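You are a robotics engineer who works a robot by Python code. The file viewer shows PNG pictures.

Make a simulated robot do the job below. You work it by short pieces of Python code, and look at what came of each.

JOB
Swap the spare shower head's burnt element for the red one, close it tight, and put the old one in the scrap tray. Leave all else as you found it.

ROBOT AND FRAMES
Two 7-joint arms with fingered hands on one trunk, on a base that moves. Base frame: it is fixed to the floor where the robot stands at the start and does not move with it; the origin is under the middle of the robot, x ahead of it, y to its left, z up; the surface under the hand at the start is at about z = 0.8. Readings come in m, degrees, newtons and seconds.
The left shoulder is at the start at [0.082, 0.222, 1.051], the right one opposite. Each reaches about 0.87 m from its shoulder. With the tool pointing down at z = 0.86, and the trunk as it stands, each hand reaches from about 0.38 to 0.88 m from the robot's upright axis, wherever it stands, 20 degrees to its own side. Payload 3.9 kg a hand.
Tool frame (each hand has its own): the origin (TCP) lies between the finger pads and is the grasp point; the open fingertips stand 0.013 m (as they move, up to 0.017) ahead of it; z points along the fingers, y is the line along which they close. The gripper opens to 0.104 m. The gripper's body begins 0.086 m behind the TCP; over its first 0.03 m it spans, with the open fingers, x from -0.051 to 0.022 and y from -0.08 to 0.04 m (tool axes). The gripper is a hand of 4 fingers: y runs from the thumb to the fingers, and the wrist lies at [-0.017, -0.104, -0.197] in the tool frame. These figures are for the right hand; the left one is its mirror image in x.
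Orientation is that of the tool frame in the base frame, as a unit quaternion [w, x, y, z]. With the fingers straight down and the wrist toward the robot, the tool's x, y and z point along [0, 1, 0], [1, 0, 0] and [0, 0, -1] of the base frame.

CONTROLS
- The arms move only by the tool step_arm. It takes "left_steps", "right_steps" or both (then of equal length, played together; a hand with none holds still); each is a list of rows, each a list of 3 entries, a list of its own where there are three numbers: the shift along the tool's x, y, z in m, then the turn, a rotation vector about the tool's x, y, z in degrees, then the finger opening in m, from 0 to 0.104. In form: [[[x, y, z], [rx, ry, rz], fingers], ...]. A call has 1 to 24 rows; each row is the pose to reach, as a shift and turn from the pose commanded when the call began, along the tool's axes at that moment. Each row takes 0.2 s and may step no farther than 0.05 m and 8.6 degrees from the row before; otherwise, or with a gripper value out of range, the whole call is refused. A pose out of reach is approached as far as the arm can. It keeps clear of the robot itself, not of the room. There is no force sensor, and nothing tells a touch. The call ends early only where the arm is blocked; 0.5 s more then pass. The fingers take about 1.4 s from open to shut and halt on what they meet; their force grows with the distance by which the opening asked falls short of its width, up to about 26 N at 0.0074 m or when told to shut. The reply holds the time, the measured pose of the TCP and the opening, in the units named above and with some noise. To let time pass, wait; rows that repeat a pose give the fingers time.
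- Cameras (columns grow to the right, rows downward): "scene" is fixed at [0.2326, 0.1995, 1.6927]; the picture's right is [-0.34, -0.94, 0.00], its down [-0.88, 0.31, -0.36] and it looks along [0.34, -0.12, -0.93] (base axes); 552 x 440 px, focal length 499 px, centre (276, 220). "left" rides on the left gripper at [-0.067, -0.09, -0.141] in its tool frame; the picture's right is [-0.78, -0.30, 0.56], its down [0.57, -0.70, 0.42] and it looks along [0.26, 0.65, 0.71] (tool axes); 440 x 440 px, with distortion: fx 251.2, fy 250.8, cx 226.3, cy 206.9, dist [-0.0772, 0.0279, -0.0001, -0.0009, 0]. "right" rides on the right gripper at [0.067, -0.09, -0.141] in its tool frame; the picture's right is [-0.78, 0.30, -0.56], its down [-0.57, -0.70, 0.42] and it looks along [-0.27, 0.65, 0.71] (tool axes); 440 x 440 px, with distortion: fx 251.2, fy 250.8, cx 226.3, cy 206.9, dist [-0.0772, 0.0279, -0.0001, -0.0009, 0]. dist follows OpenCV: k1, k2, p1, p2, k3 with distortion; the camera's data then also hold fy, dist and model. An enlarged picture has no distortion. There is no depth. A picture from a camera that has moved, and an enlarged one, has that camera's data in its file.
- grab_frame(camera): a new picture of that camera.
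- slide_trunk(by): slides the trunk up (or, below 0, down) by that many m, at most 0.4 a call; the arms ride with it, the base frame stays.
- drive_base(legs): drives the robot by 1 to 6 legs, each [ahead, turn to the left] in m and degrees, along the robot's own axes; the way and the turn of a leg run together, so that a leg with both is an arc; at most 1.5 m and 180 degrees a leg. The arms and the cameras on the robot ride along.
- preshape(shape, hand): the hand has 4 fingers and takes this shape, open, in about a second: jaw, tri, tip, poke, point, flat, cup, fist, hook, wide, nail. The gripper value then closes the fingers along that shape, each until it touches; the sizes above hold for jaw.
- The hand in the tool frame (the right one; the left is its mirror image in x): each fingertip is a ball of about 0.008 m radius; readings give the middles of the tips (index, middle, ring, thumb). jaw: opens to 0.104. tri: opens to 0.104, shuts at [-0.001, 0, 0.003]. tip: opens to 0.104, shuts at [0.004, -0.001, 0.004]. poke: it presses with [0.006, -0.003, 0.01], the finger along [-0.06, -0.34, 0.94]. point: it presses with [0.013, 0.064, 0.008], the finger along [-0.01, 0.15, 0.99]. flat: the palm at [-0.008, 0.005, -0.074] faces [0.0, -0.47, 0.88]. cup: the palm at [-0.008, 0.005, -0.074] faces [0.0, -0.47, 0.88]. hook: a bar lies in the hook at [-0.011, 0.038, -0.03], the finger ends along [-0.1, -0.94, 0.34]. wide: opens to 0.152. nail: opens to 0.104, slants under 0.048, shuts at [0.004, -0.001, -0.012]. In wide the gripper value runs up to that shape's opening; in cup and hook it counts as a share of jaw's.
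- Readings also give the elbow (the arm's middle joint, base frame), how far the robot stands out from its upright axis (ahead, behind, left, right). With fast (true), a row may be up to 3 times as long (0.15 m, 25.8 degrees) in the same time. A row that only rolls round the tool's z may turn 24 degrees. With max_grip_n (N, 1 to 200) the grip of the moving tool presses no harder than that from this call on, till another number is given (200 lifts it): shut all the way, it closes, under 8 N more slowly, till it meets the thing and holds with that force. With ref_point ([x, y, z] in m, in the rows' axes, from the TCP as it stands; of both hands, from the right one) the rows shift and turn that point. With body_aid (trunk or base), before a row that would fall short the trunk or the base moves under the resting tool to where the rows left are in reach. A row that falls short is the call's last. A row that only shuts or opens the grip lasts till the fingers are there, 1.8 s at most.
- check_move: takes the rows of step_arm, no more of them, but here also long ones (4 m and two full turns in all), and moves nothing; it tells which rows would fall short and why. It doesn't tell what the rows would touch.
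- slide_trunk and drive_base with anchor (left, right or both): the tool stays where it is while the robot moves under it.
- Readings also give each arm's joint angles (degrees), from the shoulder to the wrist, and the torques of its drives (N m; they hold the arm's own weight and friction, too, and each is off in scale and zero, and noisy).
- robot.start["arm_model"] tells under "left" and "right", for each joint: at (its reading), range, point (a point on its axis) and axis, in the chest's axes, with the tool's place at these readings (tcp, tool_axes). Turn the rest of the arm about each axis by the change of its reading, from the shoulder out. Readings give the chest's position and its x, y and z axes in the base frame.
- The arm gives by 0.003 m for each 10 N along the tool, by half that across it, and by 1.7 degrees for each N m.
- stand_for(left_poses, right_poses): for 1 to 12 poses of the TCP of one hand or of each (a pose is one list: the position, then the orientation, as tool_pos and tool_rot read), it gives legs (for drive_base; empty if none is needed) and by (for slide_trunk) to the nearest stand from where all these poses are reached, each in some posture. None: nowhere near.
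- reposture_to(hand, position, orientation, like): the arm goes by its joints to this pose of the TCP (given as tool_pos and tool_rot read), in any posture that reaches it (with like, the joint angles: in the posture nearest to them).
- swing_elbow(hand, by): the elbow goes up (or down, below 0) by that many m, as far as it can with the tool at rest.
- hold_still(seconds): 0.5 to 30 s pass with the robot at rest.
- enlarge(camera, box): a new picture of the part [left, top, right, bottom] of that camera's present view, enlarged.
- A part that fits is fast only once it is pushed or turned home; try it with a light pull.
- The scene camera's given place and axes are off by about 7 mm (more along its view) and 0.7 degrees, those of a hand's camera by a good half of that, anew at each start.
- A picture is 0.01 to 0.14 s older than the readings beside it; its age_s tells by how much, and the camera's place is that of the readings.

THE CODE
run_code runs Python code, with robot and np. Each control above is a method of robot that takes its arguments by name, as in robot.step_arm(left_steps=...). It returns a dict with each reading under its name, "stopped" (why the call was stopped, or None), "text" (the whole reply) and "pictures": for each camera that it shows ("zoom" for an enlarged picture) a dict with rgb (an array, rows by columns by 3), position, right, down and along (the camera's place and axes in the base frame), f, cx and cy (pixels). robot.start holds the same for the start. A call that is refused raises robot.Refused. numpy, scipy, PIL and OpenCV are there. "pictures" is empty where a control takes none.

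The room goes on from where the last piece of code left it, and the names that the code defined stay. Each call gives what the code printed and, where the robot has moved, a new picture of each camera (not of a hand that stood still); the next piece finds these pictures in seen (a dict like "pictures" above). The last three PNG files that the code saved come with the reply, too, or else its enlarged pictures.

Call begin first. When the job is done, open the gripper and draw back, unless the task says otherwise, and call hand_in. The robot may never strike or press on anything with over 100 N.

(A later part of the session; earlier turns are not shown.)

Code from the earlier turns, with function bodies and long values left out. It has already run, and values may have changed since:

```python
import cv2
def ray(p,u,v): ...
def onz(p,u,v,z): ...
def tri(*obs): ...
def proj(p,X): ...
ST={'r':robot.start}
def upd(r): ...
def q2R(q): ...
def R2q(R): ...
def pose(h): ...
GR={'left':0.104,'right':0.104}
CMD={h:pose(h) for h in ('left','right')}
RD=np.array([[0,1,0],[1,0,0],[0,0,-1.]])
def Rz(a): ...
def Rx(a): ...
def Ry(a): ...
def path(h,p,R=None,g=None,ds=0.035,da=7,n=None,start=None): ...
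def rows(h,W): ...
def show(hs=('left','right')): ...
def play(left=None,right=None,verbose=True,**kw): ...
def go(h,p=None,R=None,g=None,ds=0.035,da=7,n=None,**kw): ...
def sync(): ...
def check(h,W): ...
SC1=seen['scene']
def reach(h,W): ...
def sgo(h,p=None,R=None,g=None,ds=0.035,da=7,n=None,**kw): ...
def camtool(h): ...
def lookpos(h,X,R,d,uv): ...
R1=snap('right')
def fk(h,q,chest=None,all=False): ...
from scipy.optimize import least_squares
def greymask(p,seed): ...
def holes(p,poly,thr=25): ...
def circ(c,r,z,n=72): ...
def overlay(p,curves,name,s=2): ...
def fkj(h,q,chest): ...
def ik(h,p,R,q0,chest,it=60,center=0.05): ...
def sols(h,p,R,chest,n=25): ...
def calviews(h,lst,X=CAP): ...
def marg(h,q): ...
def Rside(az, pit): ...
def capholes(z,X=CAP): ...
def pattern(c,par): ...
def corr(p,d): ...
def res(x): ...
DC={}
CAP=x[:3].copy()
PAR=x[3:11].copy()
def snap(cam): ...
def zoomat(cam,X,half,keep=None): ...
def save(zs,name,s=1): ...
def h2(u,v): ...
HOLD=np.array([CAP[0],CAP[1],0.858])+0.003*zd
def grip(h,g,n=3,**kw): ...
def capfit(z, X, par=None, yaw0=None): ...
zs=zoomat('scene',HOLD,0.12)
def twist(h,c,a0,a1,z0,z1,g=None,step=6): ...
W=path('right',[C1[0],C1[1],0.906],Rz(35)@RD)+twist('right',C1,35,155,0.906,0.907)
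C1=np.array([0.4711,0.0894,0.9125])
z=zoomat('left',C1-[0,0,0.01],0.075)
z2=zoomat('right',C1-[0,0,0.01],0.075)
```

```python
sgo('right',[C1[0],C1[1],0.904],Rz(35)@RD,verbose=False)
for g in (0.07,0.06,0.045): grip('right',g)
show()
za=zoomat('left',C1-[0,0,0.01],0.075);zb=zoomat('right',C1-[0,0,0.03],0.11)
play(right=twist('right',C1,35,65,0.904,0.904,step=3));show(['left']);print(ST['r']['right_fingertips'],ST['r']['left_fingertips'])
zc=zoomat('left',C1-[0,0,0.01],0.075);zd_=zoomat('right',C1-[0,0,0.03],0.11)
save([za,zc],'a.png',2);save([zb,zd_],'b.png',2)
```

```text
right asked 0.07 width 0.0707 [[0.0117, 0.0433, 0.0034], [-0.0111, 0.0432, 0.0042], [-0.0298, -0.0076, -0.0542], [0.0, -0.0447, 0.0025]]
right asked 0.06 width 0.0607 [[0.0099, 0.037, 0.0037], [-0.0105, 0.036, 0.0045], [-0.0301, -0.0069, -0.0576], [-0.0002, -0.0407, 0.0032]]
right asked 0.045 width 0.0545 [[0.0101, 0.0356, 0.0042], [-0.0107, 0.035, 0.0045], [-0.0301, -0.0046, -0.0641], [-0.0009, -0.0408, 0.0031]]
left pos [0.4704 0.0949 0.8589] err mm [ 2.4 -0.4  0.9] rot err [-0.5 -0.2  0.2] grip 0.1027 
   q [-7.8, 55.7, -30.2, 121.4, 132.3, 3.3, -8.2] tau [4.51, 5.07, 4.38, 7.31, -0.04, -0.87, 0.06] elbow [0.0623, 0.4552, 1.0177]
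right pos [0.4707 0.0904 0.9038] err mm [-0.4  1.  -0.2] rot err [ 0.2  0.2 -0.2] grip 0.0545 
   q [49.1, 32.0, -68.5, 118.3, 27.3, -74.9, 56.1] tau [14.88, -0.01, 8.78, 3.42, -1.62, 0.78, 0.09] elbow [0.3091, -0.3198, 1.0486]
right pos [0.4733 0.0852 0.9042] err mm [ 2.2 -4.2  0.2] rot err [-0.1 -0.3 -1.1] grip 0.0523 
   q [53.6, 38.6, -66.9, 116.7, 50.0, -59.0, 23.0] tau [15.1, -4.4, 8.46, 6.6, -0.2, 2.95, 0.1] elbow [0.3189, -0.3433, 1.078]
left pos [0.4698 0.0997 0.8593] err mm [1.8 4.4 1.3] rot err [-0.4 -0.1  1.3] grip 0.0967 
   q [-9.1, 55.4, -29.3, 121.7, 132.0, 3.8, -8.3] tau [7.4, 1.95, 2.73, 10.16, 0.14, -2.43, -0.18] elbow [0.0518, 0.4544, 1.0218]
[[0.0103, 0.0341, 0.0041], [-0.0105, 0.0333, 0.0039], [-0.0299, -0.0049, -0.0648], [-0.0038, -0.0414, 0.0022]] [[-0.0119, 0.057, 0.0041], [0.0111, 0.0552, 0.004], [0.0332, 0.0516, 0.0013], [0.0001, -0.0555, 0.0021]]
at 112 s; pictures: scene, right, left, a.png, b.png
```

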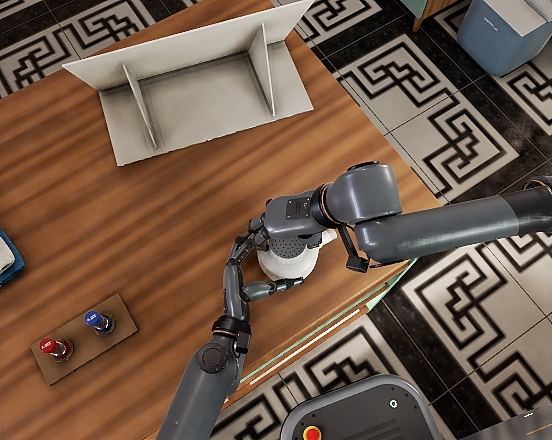

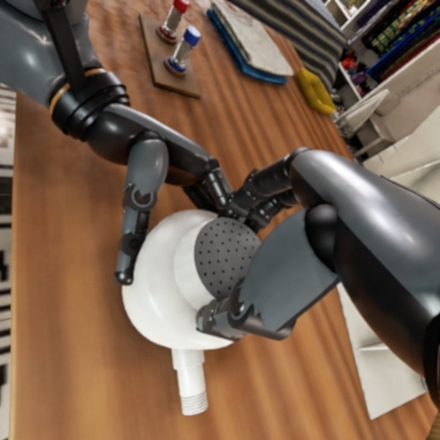

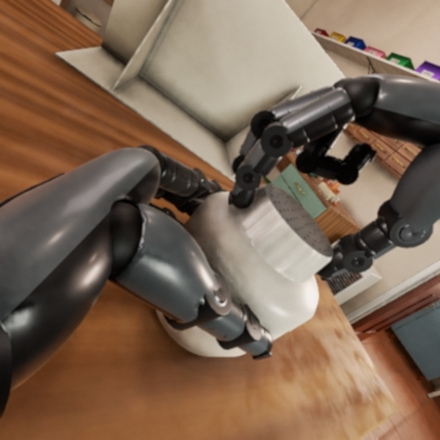

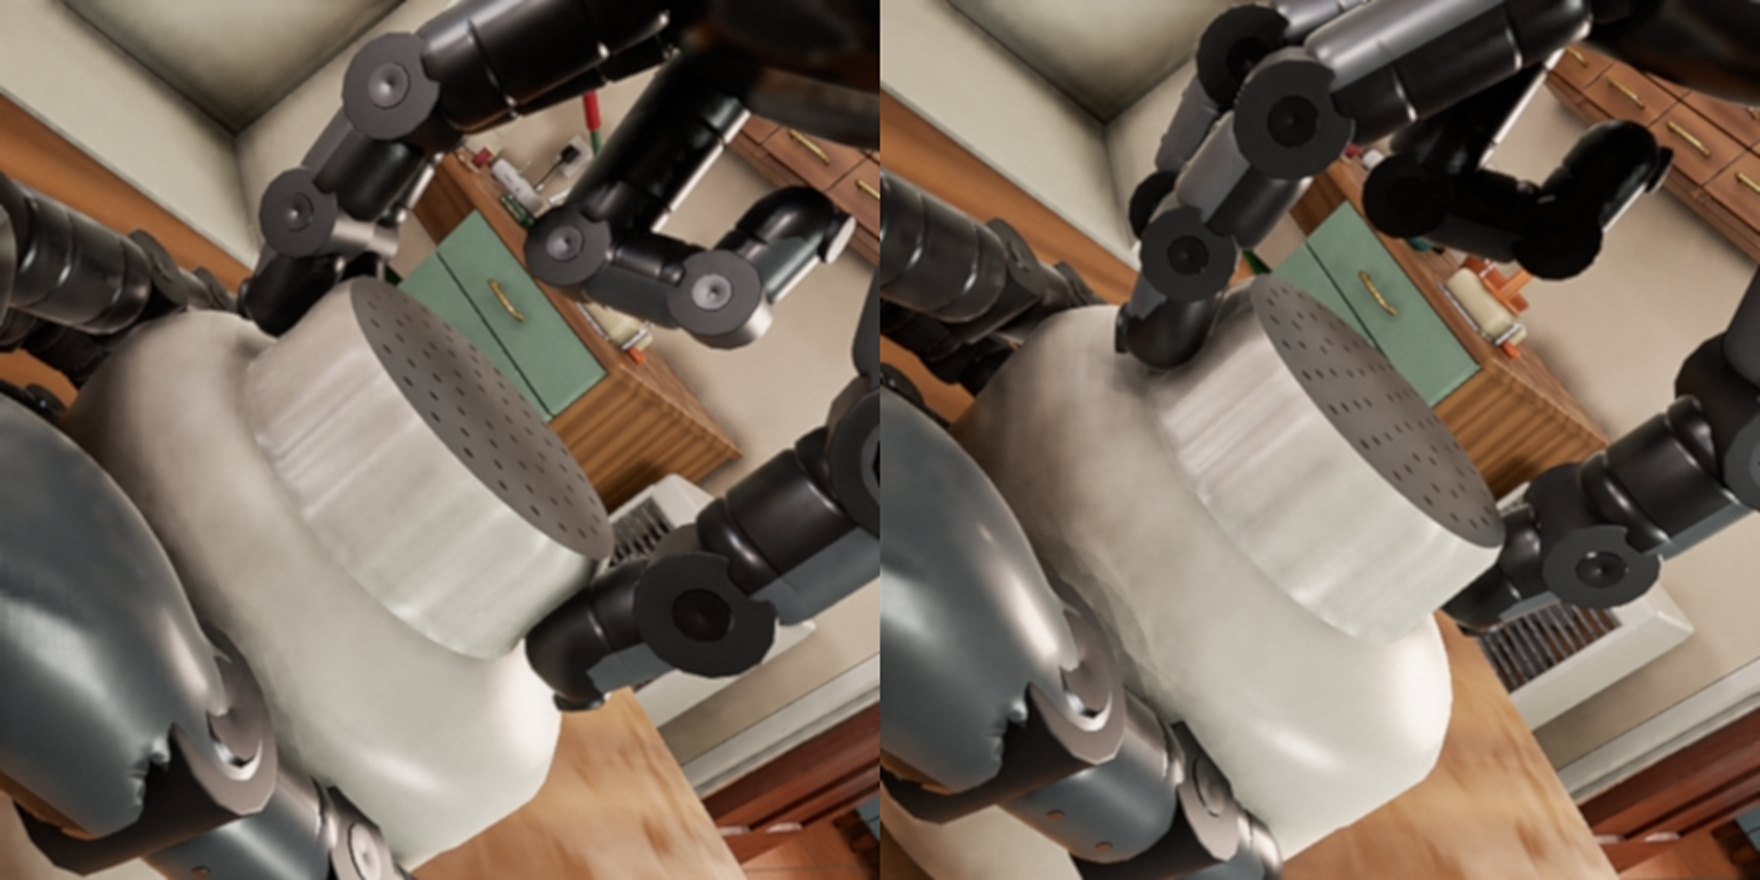

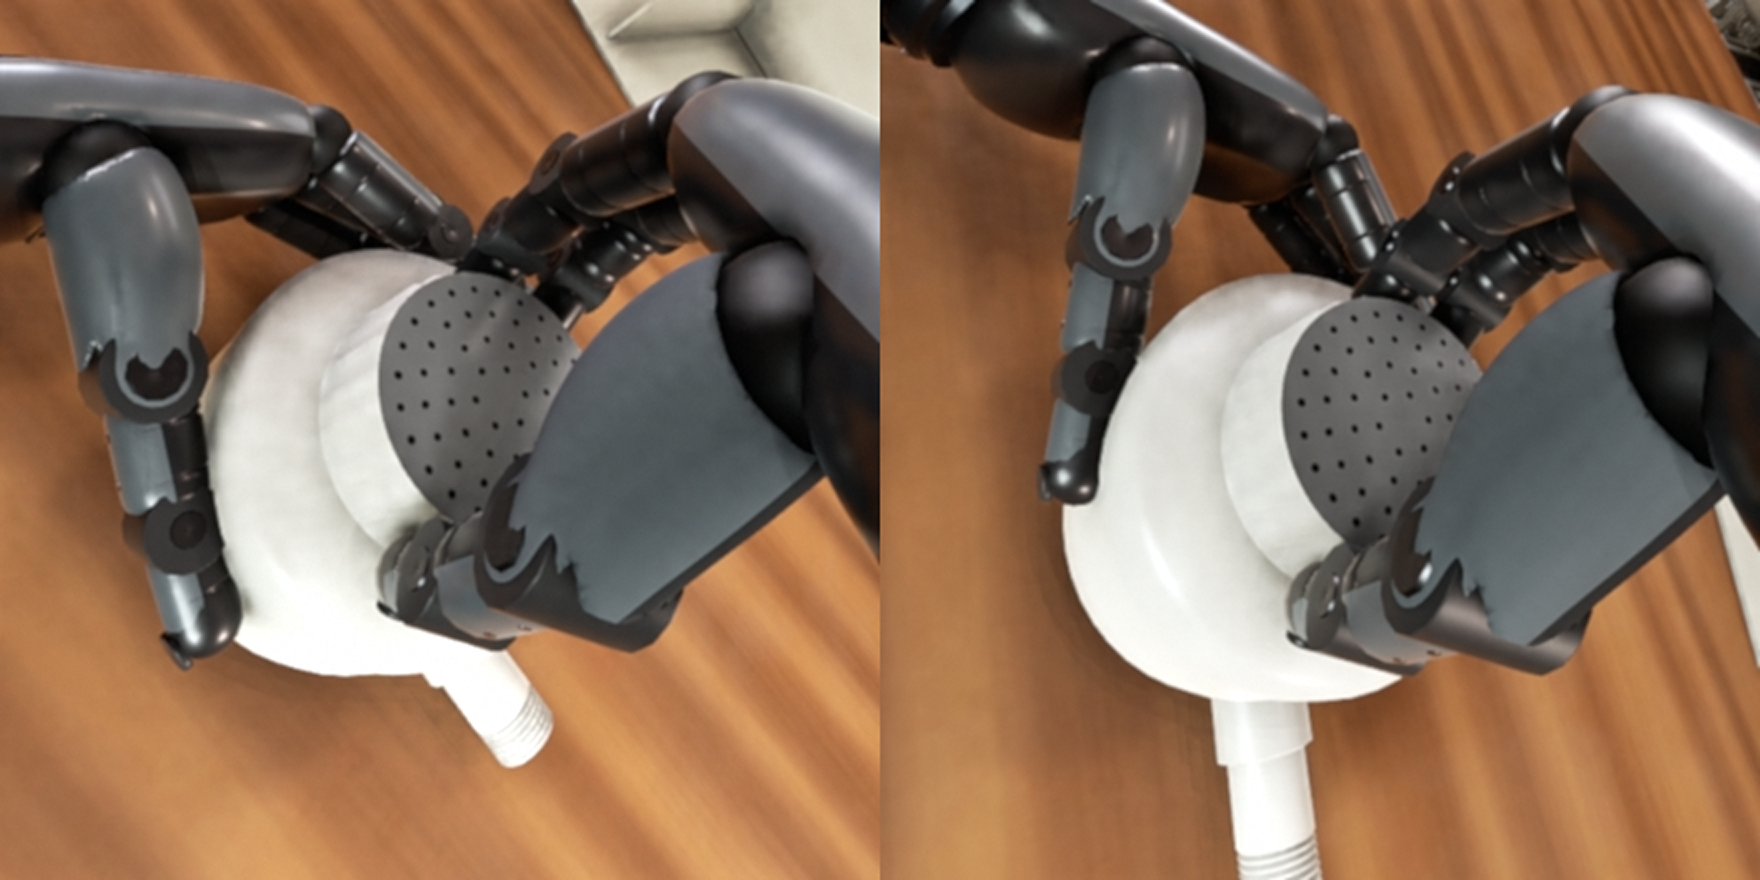

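```python
for g in (0.10,0.106,0.114): grip('left',g)
show()
def pipe_az():
    z=zoomat('scene',C1-[0,0,0.05],0.12);return z
zr=zoomat('right',C1,0.05);print(capfit(zr,C1))
zc=zoomat('left',C1-[0,0,0.04],0.09);zd_=zoomat('right',C1-[0,0,0.03],0.11)
cv_=[circ(C1,0.031,C1[2]),circ(C1,0.034,C1[2]-0.022),circ(C1,0.053,C1[2]-0.032),circ(C1,0.051,C1[2]-0.09)]
save([overlay(zc,cv_,'a.png'),overlay(zd_,cv_,'a.png')],'a.png')
```

```text
left asked 0.1 width 0.0957 [[-0.0121, 0.0578, 0.0026], [0.0113, 0.0573, 0.0033], [0.0333, 0.0541, 0.0009], [-0.0002, -0.057, 0.0019]]
left asked 0.106 width 0.1052 [[-0.0121, 0.0578, 0.0026], [0.0113, 0.0583, 0.0045], [0.0334, 0.0561, 0.0006], [0.0012, -0.0622, 0.0002]]
left asked 0.114 width 0.1026 [[-0.0122, 0.0554, 0.0031], [0.0115, 0.0531, 0.0036], [0.034, 0.051, -0.0001], [0.0005, -0.0629, -0.0019]]
left pos [0.4702 0.0966 0.8591] err mm [2.2 1.3 1.1] rot err [-0.5 -0.1  0.4] grip 0.1026 
   q [-7.8, 55.7, -30.3, 121.3, 132.4, 3.7, -8.3] tau [5.19, 5.38, 3.81, 8.67, 0.04, -1.36, -0.02] elbow [0.0611, 0.4532, 1.021]
right pos [0.4693 0.0894 0.9036] err mm [-1.8  0.  -0.4] rot err [ 0.   0.  -0.1] grip 0.0522 
   q [53.7, 38.3, -67.1, 116.7, 50.7, -58.7, 22.4] tau [15.62, 1.59, 9.74, 2.51, -1.7, 1.05, -0.04] elbow [0.3181, -0.3427, 1.0787]
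(array([0.4691, 0.0875, 0.9125]), np.float64(7.8), np.float64(0.9998), 41)
at 118 s; pictures: scene, right, left, a.png
```

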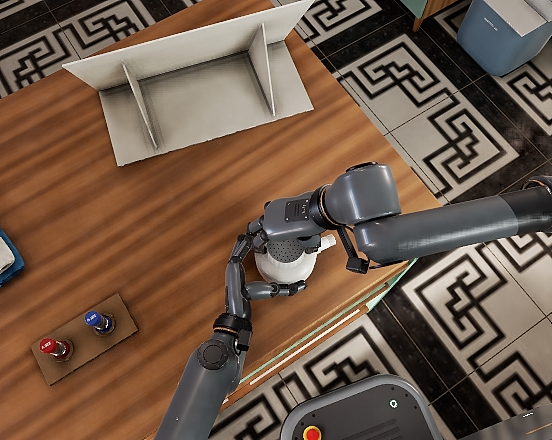

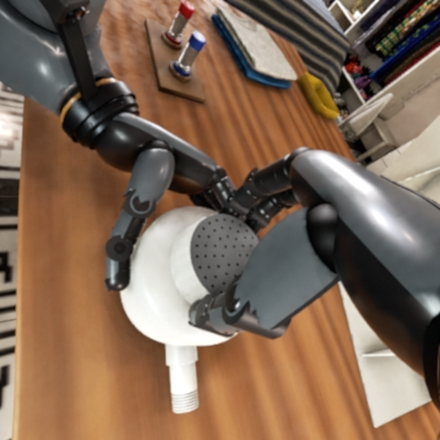

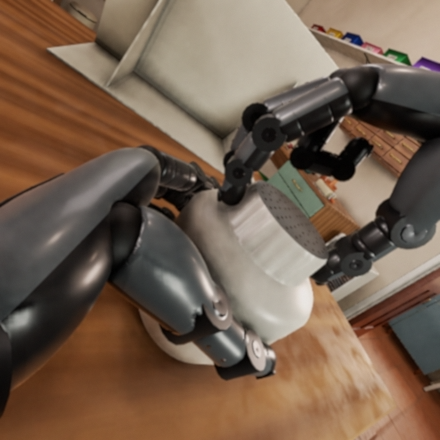

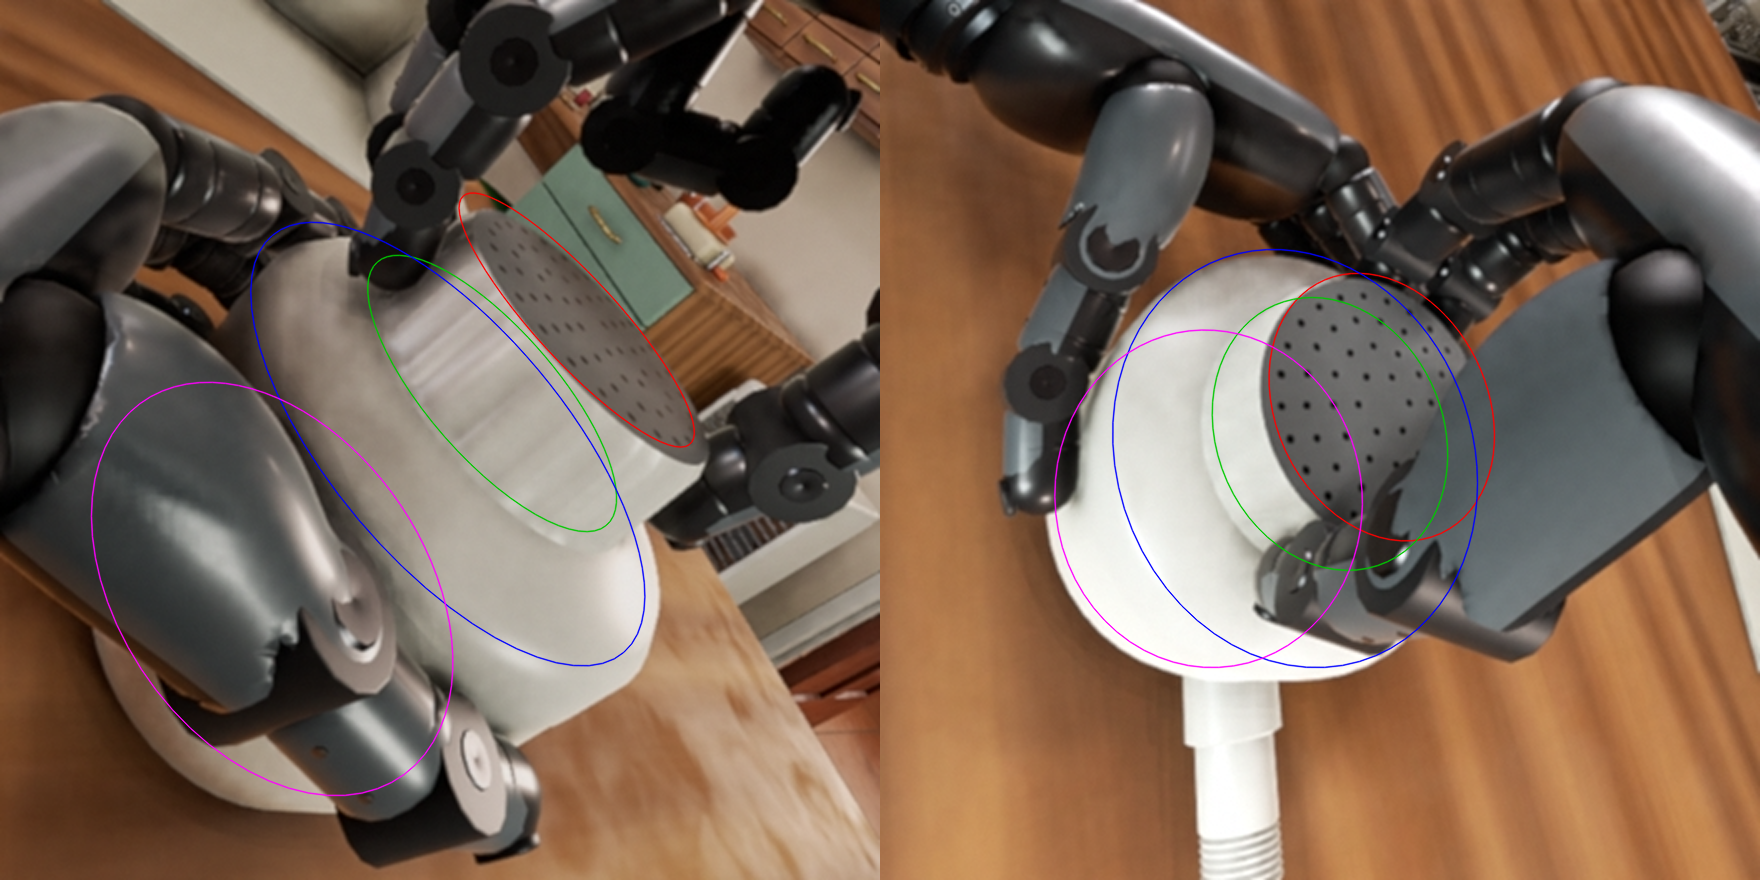

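```python
grip('left',0.135,n=5);show()
grip('left',0.06,n=8,max_grip_n=9);show()
zr=zoomat('right',C1,0.05);c,yaw,sc,n=capfit(zr,C1);print(c,yaw,sc,n)
p,R=pose('right');OFF=R.T@(c-p);print(OFF)
save([zoomat('scene',C1-[0,0,0.05],0.12),zoomat('right',C1-[0,0,0.03],0.11)],'a.png',2)
```

```text
left asked 0.135 width 0.1354 [[-0.0136, 0.0746, -0.007], [0.0117, 0.0748, -0.0061], [0.0359, 0.075, -0.0087], [0.0002, -0.0769, -0.0067]]
left pos [0.4698 0.0945 0.8579] err mm [ 1.8 -0.8 -0.1] rot err [-0.3 -0.1  0.2] grip 0.1354 
   q [-7.7, 55.9, -30.4, 121.5, 132.4, 3.5, -8.2] tau [5.3, 5.37, 6.12, 6.75, -0.21, -0.17, 0.11] elbow [0.0611, 0.4532, 1.021]
right pos [0.4705 0.0889 0.9038] err mm [-0.6 -0.5 -0.2] rot err [ 0.1  0.1 -0.2] grip 0.0521 
   q [53.7, 38.3, -67.1, 116.7, 50.6, -58.6, 22.2] tau [15.13, 1.99, 9.03, 3.21, -1.06, 0.76, 0.06] elbow [0.3201, -0.3424, 1.079]
left asked 0.06 width 0.1176 [[-0.0121, 0.0588, 0.0025], [0.0108, 0.0533, 0.0041], [0.034, 0.0526, 0.0004], [0.0004, -0.0702, -0.0029]]
left pos [0.4705 0.0964 0.8593] err mm [2.5 1.1 1.3] rot err [-0.3 -0.   0.4] grip 0.1176 
   q [-7.8, 55.8, -30.2, 121.4, 132.4, 3.6, -8.2] tau [4.81, 4.46, 3.93, 7.57, -0.07, -1.15, -0.08] elbow [0.0611, 0.4532, 1.021]
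right pos [0.4699 0.0876 0.9035] err mm [-1.2 -1.8 -0.5] rot err [ 0.   0.1 -0.1] grip 0.0521 
   q [53.7, 38.4, -67.1, 116.8, 50.8, -58.7, 22.3] tau [15.6, 1.74, 9.52, 2.27, -1.45, 0.95, 0.01] elbow [0.3171, -0.343, 1.0812]
[0.4652 0.093  0.9125] 9.3 0.9921 12
[ 0.0066  0.0029 -0.009 ]
at 123 s; pictures: scene, left, a.png
```

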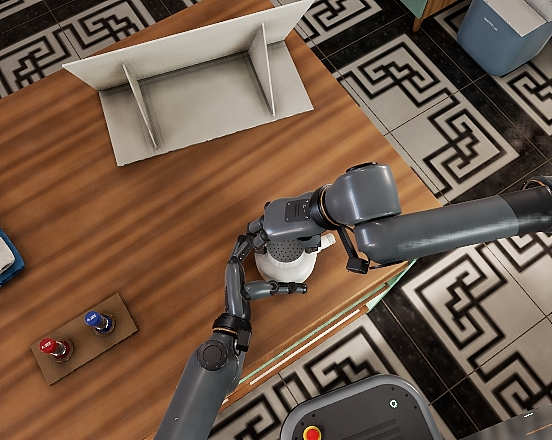

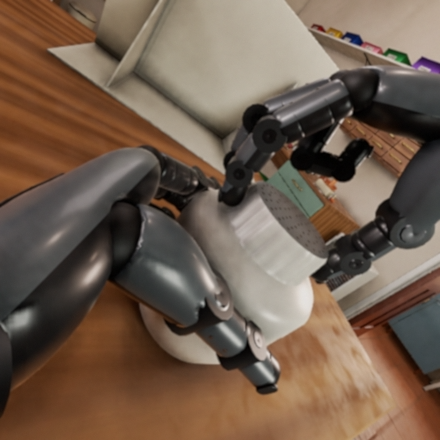

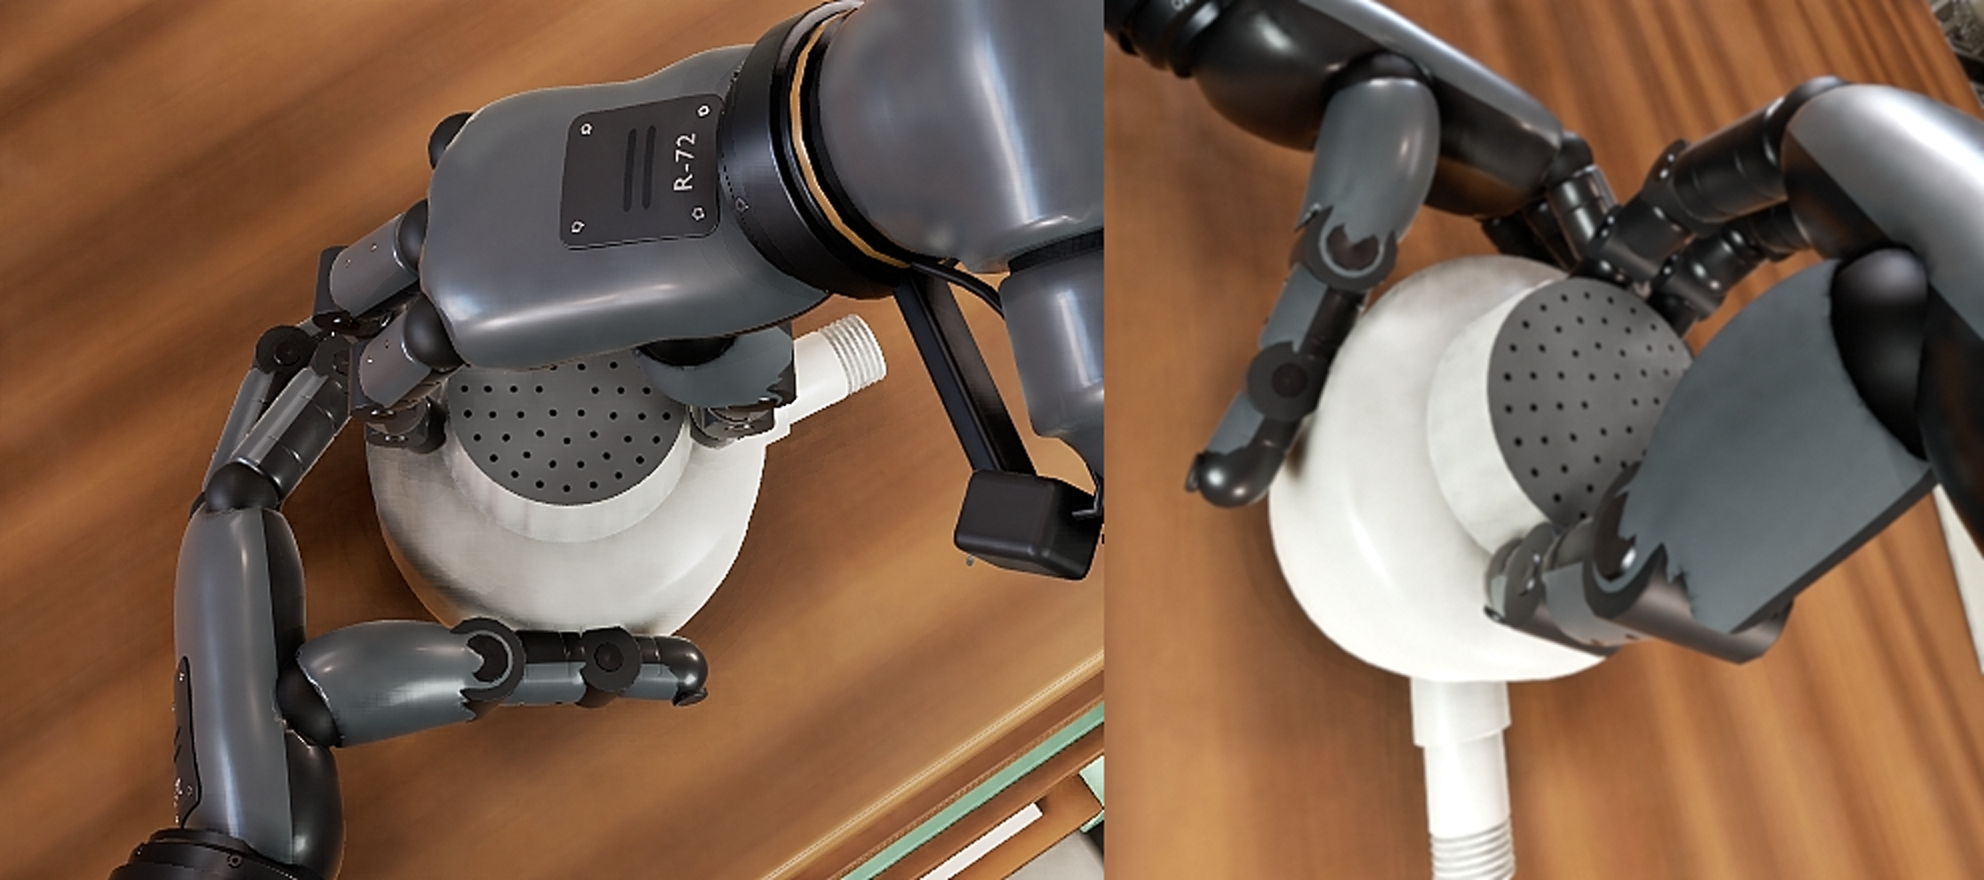

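```python
from scipy.spatial import cKDTree
def capfit(z,X,rng_=0.008):
    h=capholes(z,X);P=np.array([onz(z,*x,X[2]) for x in h])[:,:2]
    best=(-1,)
    g=np.arange(-rng_,rng_+1e-6,0.001);GG=np.array([[a,b] for a in g for b in g])+np.array(X[:2])
    for y0 in np.arange(0,60,2.):
        T=cKDTree(pattern([0,0,0],np.r_[PAR[:4],[y0]*4])[:,:2])
        d=T.query((P[None]-GG[:,None]).reshape(-1,2))[0].reshape(len(GG),-1)
        sc=np.exp(-(d/0.001)**2).sum(1);i=sc.argmax()
        if sc[i]>best[0]:best=(sc[i],GG[i],y0)
    def f(x):
        M=pattern([x[0],x[1],0],np.r_[PAR[:4]*x[3],[x[2]]*4])[:,:2];return np.linalg.norm(P[:,None]-M[None],axis=2).min(1)*1000
    s=least_squares(f,[*best[1],best[2],1],loss='cauchy',f_scale=0.3,x_scale=[.001,.001,1,.01]);x=s.x
    c=np.array([x[0],x[1],X[2]]);c3=z['position']+(c-z['position'])/x[3]
    return c,round(x[2]%60,1),c3,int((s.fun<0.4).sum())
print(capfit(zr,C1))
c=capfit(zr,C1)[0];p,R=pose('right');OFF=R.T@(c-p);OFF[2]=0;print(OFF)
def twist(h,c,a0,a1,z0,z1,g=None,step=5,off=np.zeros(3)):
    n=int(np.ceil(abs(a1-a0)/step));g=GR[h] if g is None else g
    out=[]
    for i in range(1,n+1):
        R=Rz(a0+(a1-a0)*i/n)@RD
        out.append((np.array([c[0],c[1],z0+(z1-z0)*i/n])-R@off,R,g))
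    return out
CC=CMD['right'][0]+CMD['right'][1]@OFF;print(CC)
play(right=twist('right',CC,65,110,0.904,0.9045,step=4,off=OFF));show(['left'])
print(capfit(zoomat('right',C1,0.05),C1));za=zoomat('left',C1-[0,0,0.01],0.075)
play(right=twist('right',CC,110,155,0.9045,0.905,step=4,off=OFF));show(['left'])
print(capfit(zoomat('right',C1,0.05),C1));zb=zoomat('left',C1-[0,0,0.01],0.075)
save([za,zb],'a.png',2)
```

```text
(array([0.4697, 0.0876, 0.9125]), np.float64(9.4), array([0.4698, 0.0877, 0.9124]), 42)
[ 0.0002 -0.0001  0.    ]
[0.4709 0.0894 0.904 ]
right pos [0.471  0.0868 0.9045] err mm [-0.  -2.7  0. ] rot err [ 0.   0.  -0.8] grip 0.052 
   q [62.3, 34.3, -63.6, 100.9, 93.2, -64.1, -39.5] tau [17.66, -1.53, 9.39, 2.77, -0.1, 1.69, -0.25] elbow [0.3465, -0.314, 1.113]
left pos [0.4722 0.1    0.8587] err mm [4.2 4.7 0.7] rot err [-0.3 -0.1  0.9] grip 0.1158 
   q [-8.4, 55.3, -29.8, 121.2, 132.0, 3.6, -8.3] tau [5.22, 3.45, 2.59, 9.14, 0.07, -2.28, -0.15] elbow [0.058, 0.4545, 1.0198]
(array([0.471 , 0.0828, 0.9125]), np.float64(53.4), array([0.4712, 0.0835, 0.9117]), 43)
right pos [0.4727 0.0864 0.9062] err mm [ 1.8 -3.2  1.2] rot err [-0.4  0.  -0.7] grip 0.0521 
   q [70.6, 19.2, -62.7, 76.8, 107.5, -91.7, -85.3] tau [19.5, -1.79, 8.85, 3.29, 0.6, 1.44, -0.47] elbow [0.3663, -0.227, 1.1295]
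left pos [0.4712 0.0995 0.8601] err mm [3.2 4.2 2.1] rot err [-0.3 -0.2  1.3] grip 0.1157 
   q [-8.5, 55.3, -29.6, 121.2, 132.0, 3.7, -8.3] tau [5.32, 2.5, 2.56, 10.24, 0.08, -2.23, -0.13] elbow [0.0564, 0.4506, 1.0195]
(array([0.4725, 0.085 , 0.9125]), np.float64(36.8), array([0.4729, 0.0844, 0.9134]), 44)
at 128 s; pictures: scene, right, left, a.png
```

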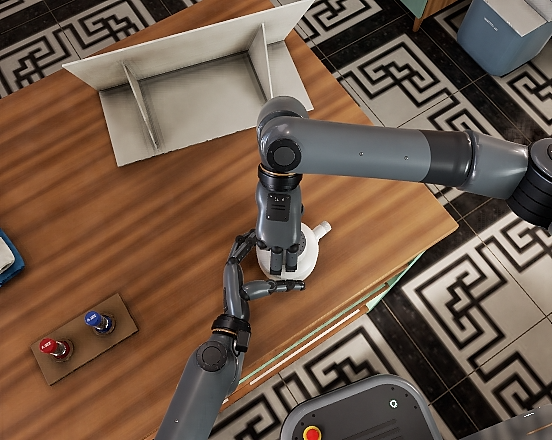

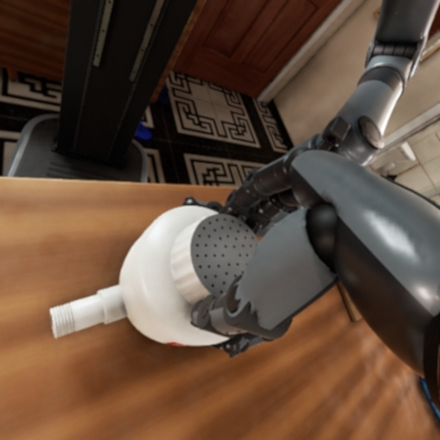

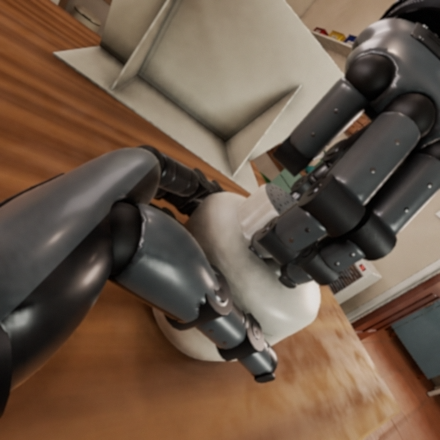

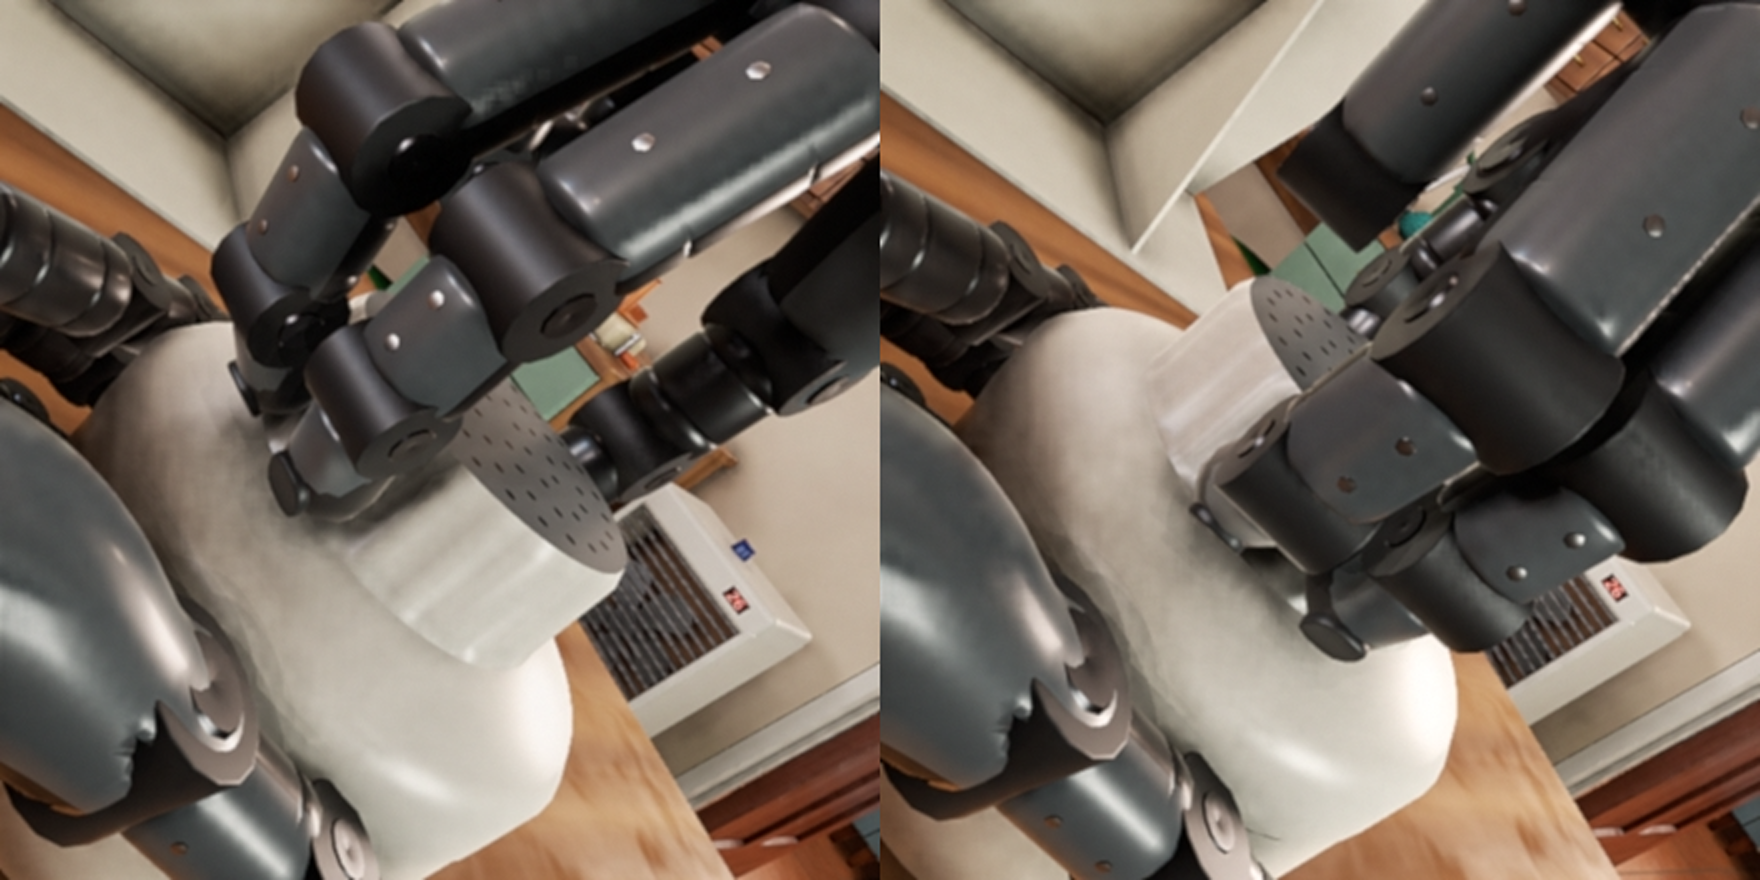

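```python
def pipeaz(p,c,lo=-130,hi=-20):
    a=np.arange(lo,hi,0.25);out=[]
    for r in (0.078,0.088):
        X=np.stack([c[0]+r*np.cos(np.radians(a)),c[1]+r*np.sin(np.radians(a)),np.full(len(a),0.822)],1)
        uv=proj(p,X).astype(np.float32)
        px=cv2.remap(p['rgb'],uv[None,:,0],uv[None,:,1],cv2.INTER_LINEAR)[0].astype(float)
        w=(px[:,2]>120)&(px[:,2]>0.72*px[:,0])
        out.append((round(float(np.median(a[w])),1),round(w.sum()*0.25,1)) if w.any() else None)
    return out
print('orig',pipeaz(corr(SC1,DC['scene']),CAP),pipeaz(corr(R1,DC['right']),CAP))
grip('left',0.135,n=5);show()
c,yaw,c3,n=capfit(zoomat('right',C1,0.05),C1);print(c,yaw,c3,n)
print('now',pipeaz(snap('scene'),c),pipeaz(snap('right'),c))
za=zoomat('left',C1-[0,0,0.04],0.09)
p0=CMD['right'][0].copy()
go('right',p0+[0,0,0.005],n=4)
zb=zoomat('left',C1-[0,0,0.04],0.09)
save([za,zb],'a.png',2)
```

```text
orig [(-75.5, np.float64(16.2)), (-75.6, np.float64(13.5))] [(-76.0, np.float64(15.8)), (-76.0, np.float64(12.2))]
left asked 0.135 width 0.1365 [[-0.015, 0.0741, -0.0076], [0.0111, 0.0751, -0.0059], [0.0365, 0.075, -0.0094], [-0.0006, -0.0761, -0.0068]]
left pos [0.4686 0.094  0.8598] err mm [ 0.6 -1.3  1.8] rot err [-0.3 -0.1  0.2] grip 0.1365 
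   q [-7.8, 55.5, -30.4, 121.2, 132.2, 3.3, -8.3] tau [5.21, 4.81, 5.87, 6.42, -0.23, -0.2, 0.02] elbow [0.0608, 0.4533, 1.0215]
right pos [0.4704 0.0886 0.9056] err mm [-0.5 -1.   0.6] rot err [ 0.   0.2 -0. ] grip 0.0524 
   q [70.7, 18.6, -62.7, 76.2, 107.7, -92.0, -86.1] tau [19.05, 1.91, 8.63, 2.08, -0.01, 0.09, 0.05] elbow [0.3675, -0.2249, 1.1231]
[0.4718 0.0862 0.9125] 39.6 [0.4716 0.0866 0.9119] 45
now [(-67.0, np.float64(16.2)), (-67.2, np.float64(13.8))] [(-68.4, np.float64(16.0)), (-68.4, np.float64(13.5))]
right pos [0.47   0.0899 0.9075] err mm [-0.9  0.3 -2.5] rot err [-0.1  0.1  0.1] grip 0.0524 
   q [70.9, 18.8, -62.6, 76.7, 107.7, -92.0, -85.6] tau [20.27, 2.78, 9.67, 2.67, 0.23, 0.01, 0.14] elbow [0.3699, -0.2264, 1.1242]
at 132 s; pictures: scene, right, left, a.png
```

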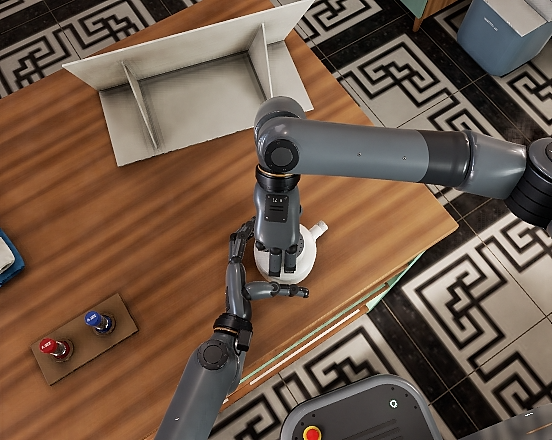

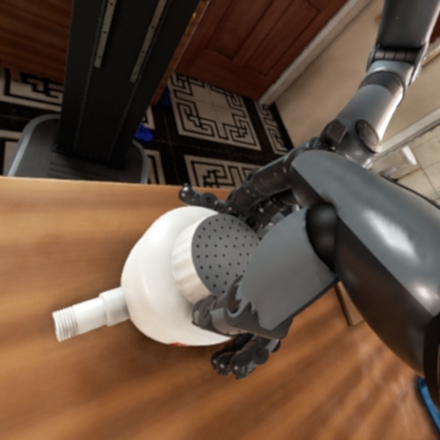

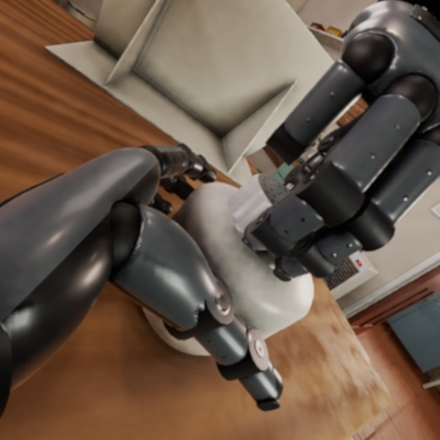

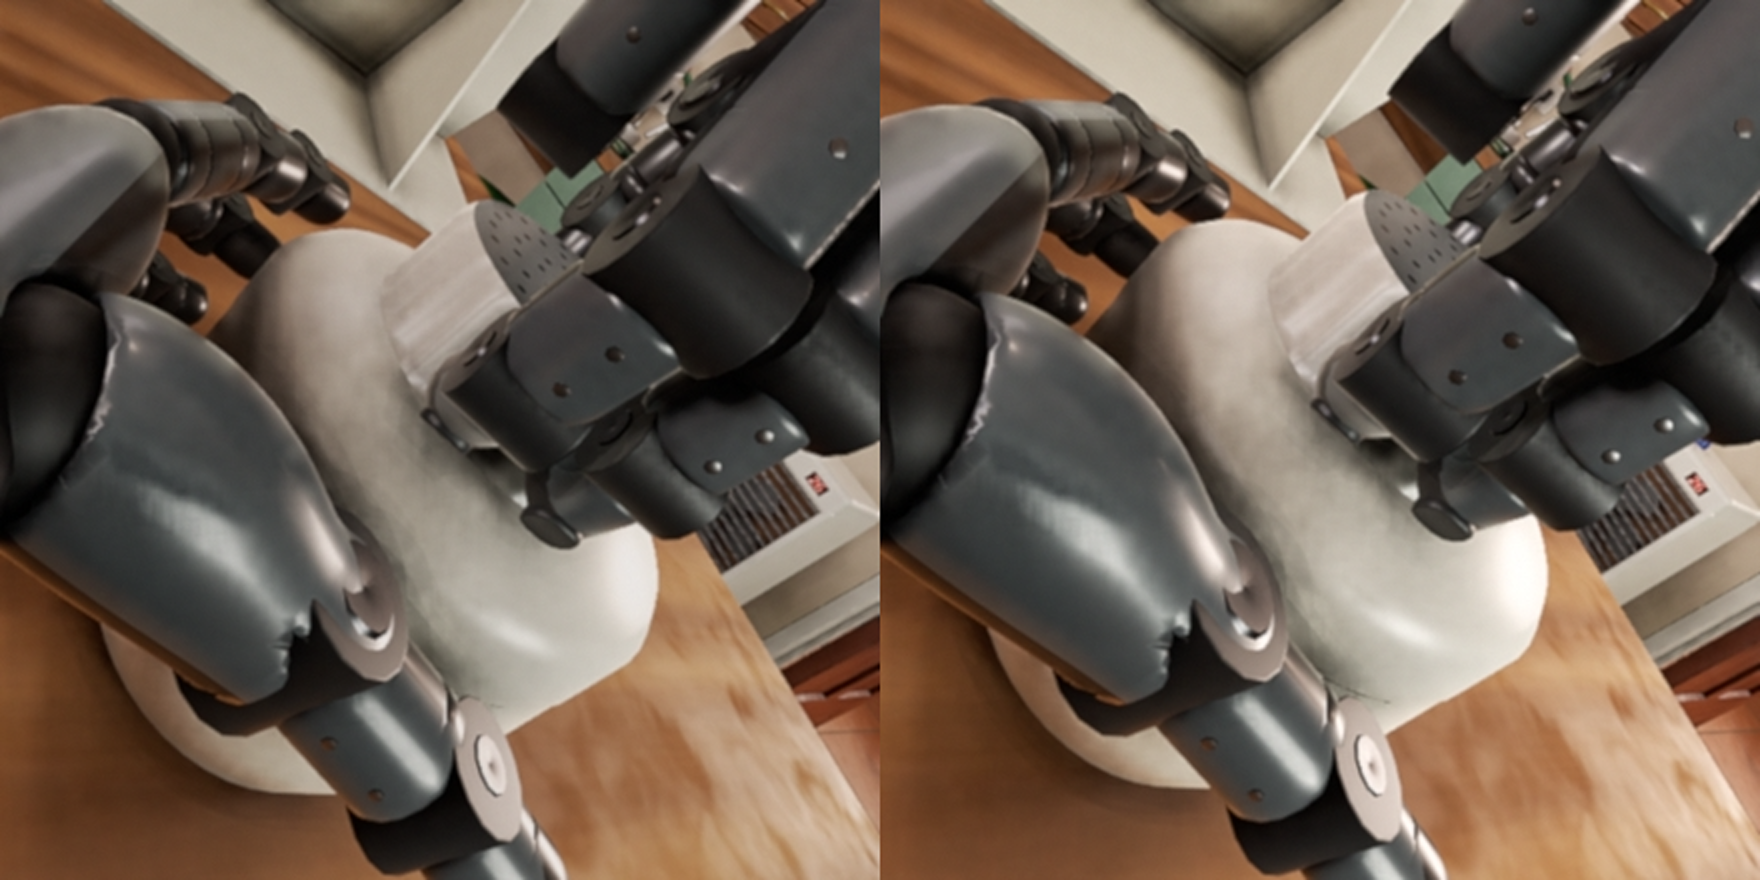

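```python
go('right',p0,n=4,verbose=False)
play(right=twist('right',CC,155,145,0.905,0.9048,step=3,off=OFF),verbose=False)
grip('right',0.084,n=4)
play(right=twist('right',CC,145,35,0.9075,0.9075,step=7,off=OFF))
c,yaw,c3,n=capfit(zoomat('right',C1,0.05),C1);print(c,yaw,c3,n)
print('pipe',pipeaz(snap('right'),c))
T0={h:np.array(ST['r'][h+'_joint torques']) for h in ('left','right')}
grip('left',0.06,n=10,max_grip_n=6);show(['left'])
c,yaw,c3,n=capfit(zoomat('right',C1,0.05),C1);print(c,yaw,c3,n)
zs=zoomat('scene',C1-[0,0,0.05],0.12);za=zoomat('left',C1-[0,0,0.01],0.075);save([zs,za],'a.png',2)
```

```text
right asked 0.084 width 0.0838 [[0.0115, 0.0505, 0.0033], [-0.0108, 0.05, 0.0041], [-0.0297, -0.0066, -0.0548], [-0.0001, -0.0496, 0.0024]]
right pos [0.4713 0.0901 0.9076] err mm [0.2 0.8 0.1] rot err [ 0.4 -0.3 -0.4] grip 0.0838 
   q [51.3, 33.4, -70.2, 118.9, 27.8, -73.9, 58.4] tau [14.57, 0.29, 8.02, 3.48, -1.32, 0.39, 0.04] elbow [0.3148, -0.3247, 1.059]
[0.4714 0.0883 0.9125] 29.6 [0.4711 0.0884 0.913 ] 43
pipe [(-82.8, np.float64(7.8)), (-77.8, np.float64(15.2))]
left asked 0.06 width 0.1123 [[-0.0123, 0.053, 0.0052], [0.0106, 0.0476, 0.0037], [0.0342, 0.0467, 0.0001], [0.0004, -0.0734, -0.0052]]
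left pos [0.4685 0.0943 0.86  ] err mm [ 0.5 -1.   2. ] rot err [-0.3 -0.2  0.1] grip 0.1123 
   q [-8.0, 55.4, -30.2, 121.2, 132.1, 3.1, -8.3] tau [5.1, 4.33, 5.43, 6.41, -0.17, -0.37, 0.01] elbow [0.0583, 0.4505, 1.0213]
[0.464  0.0817 0.9125] 28.6 [0.4635 0.0817 0.913 ] 38
at 142 s; pictures: scene, right, left, a.png
```

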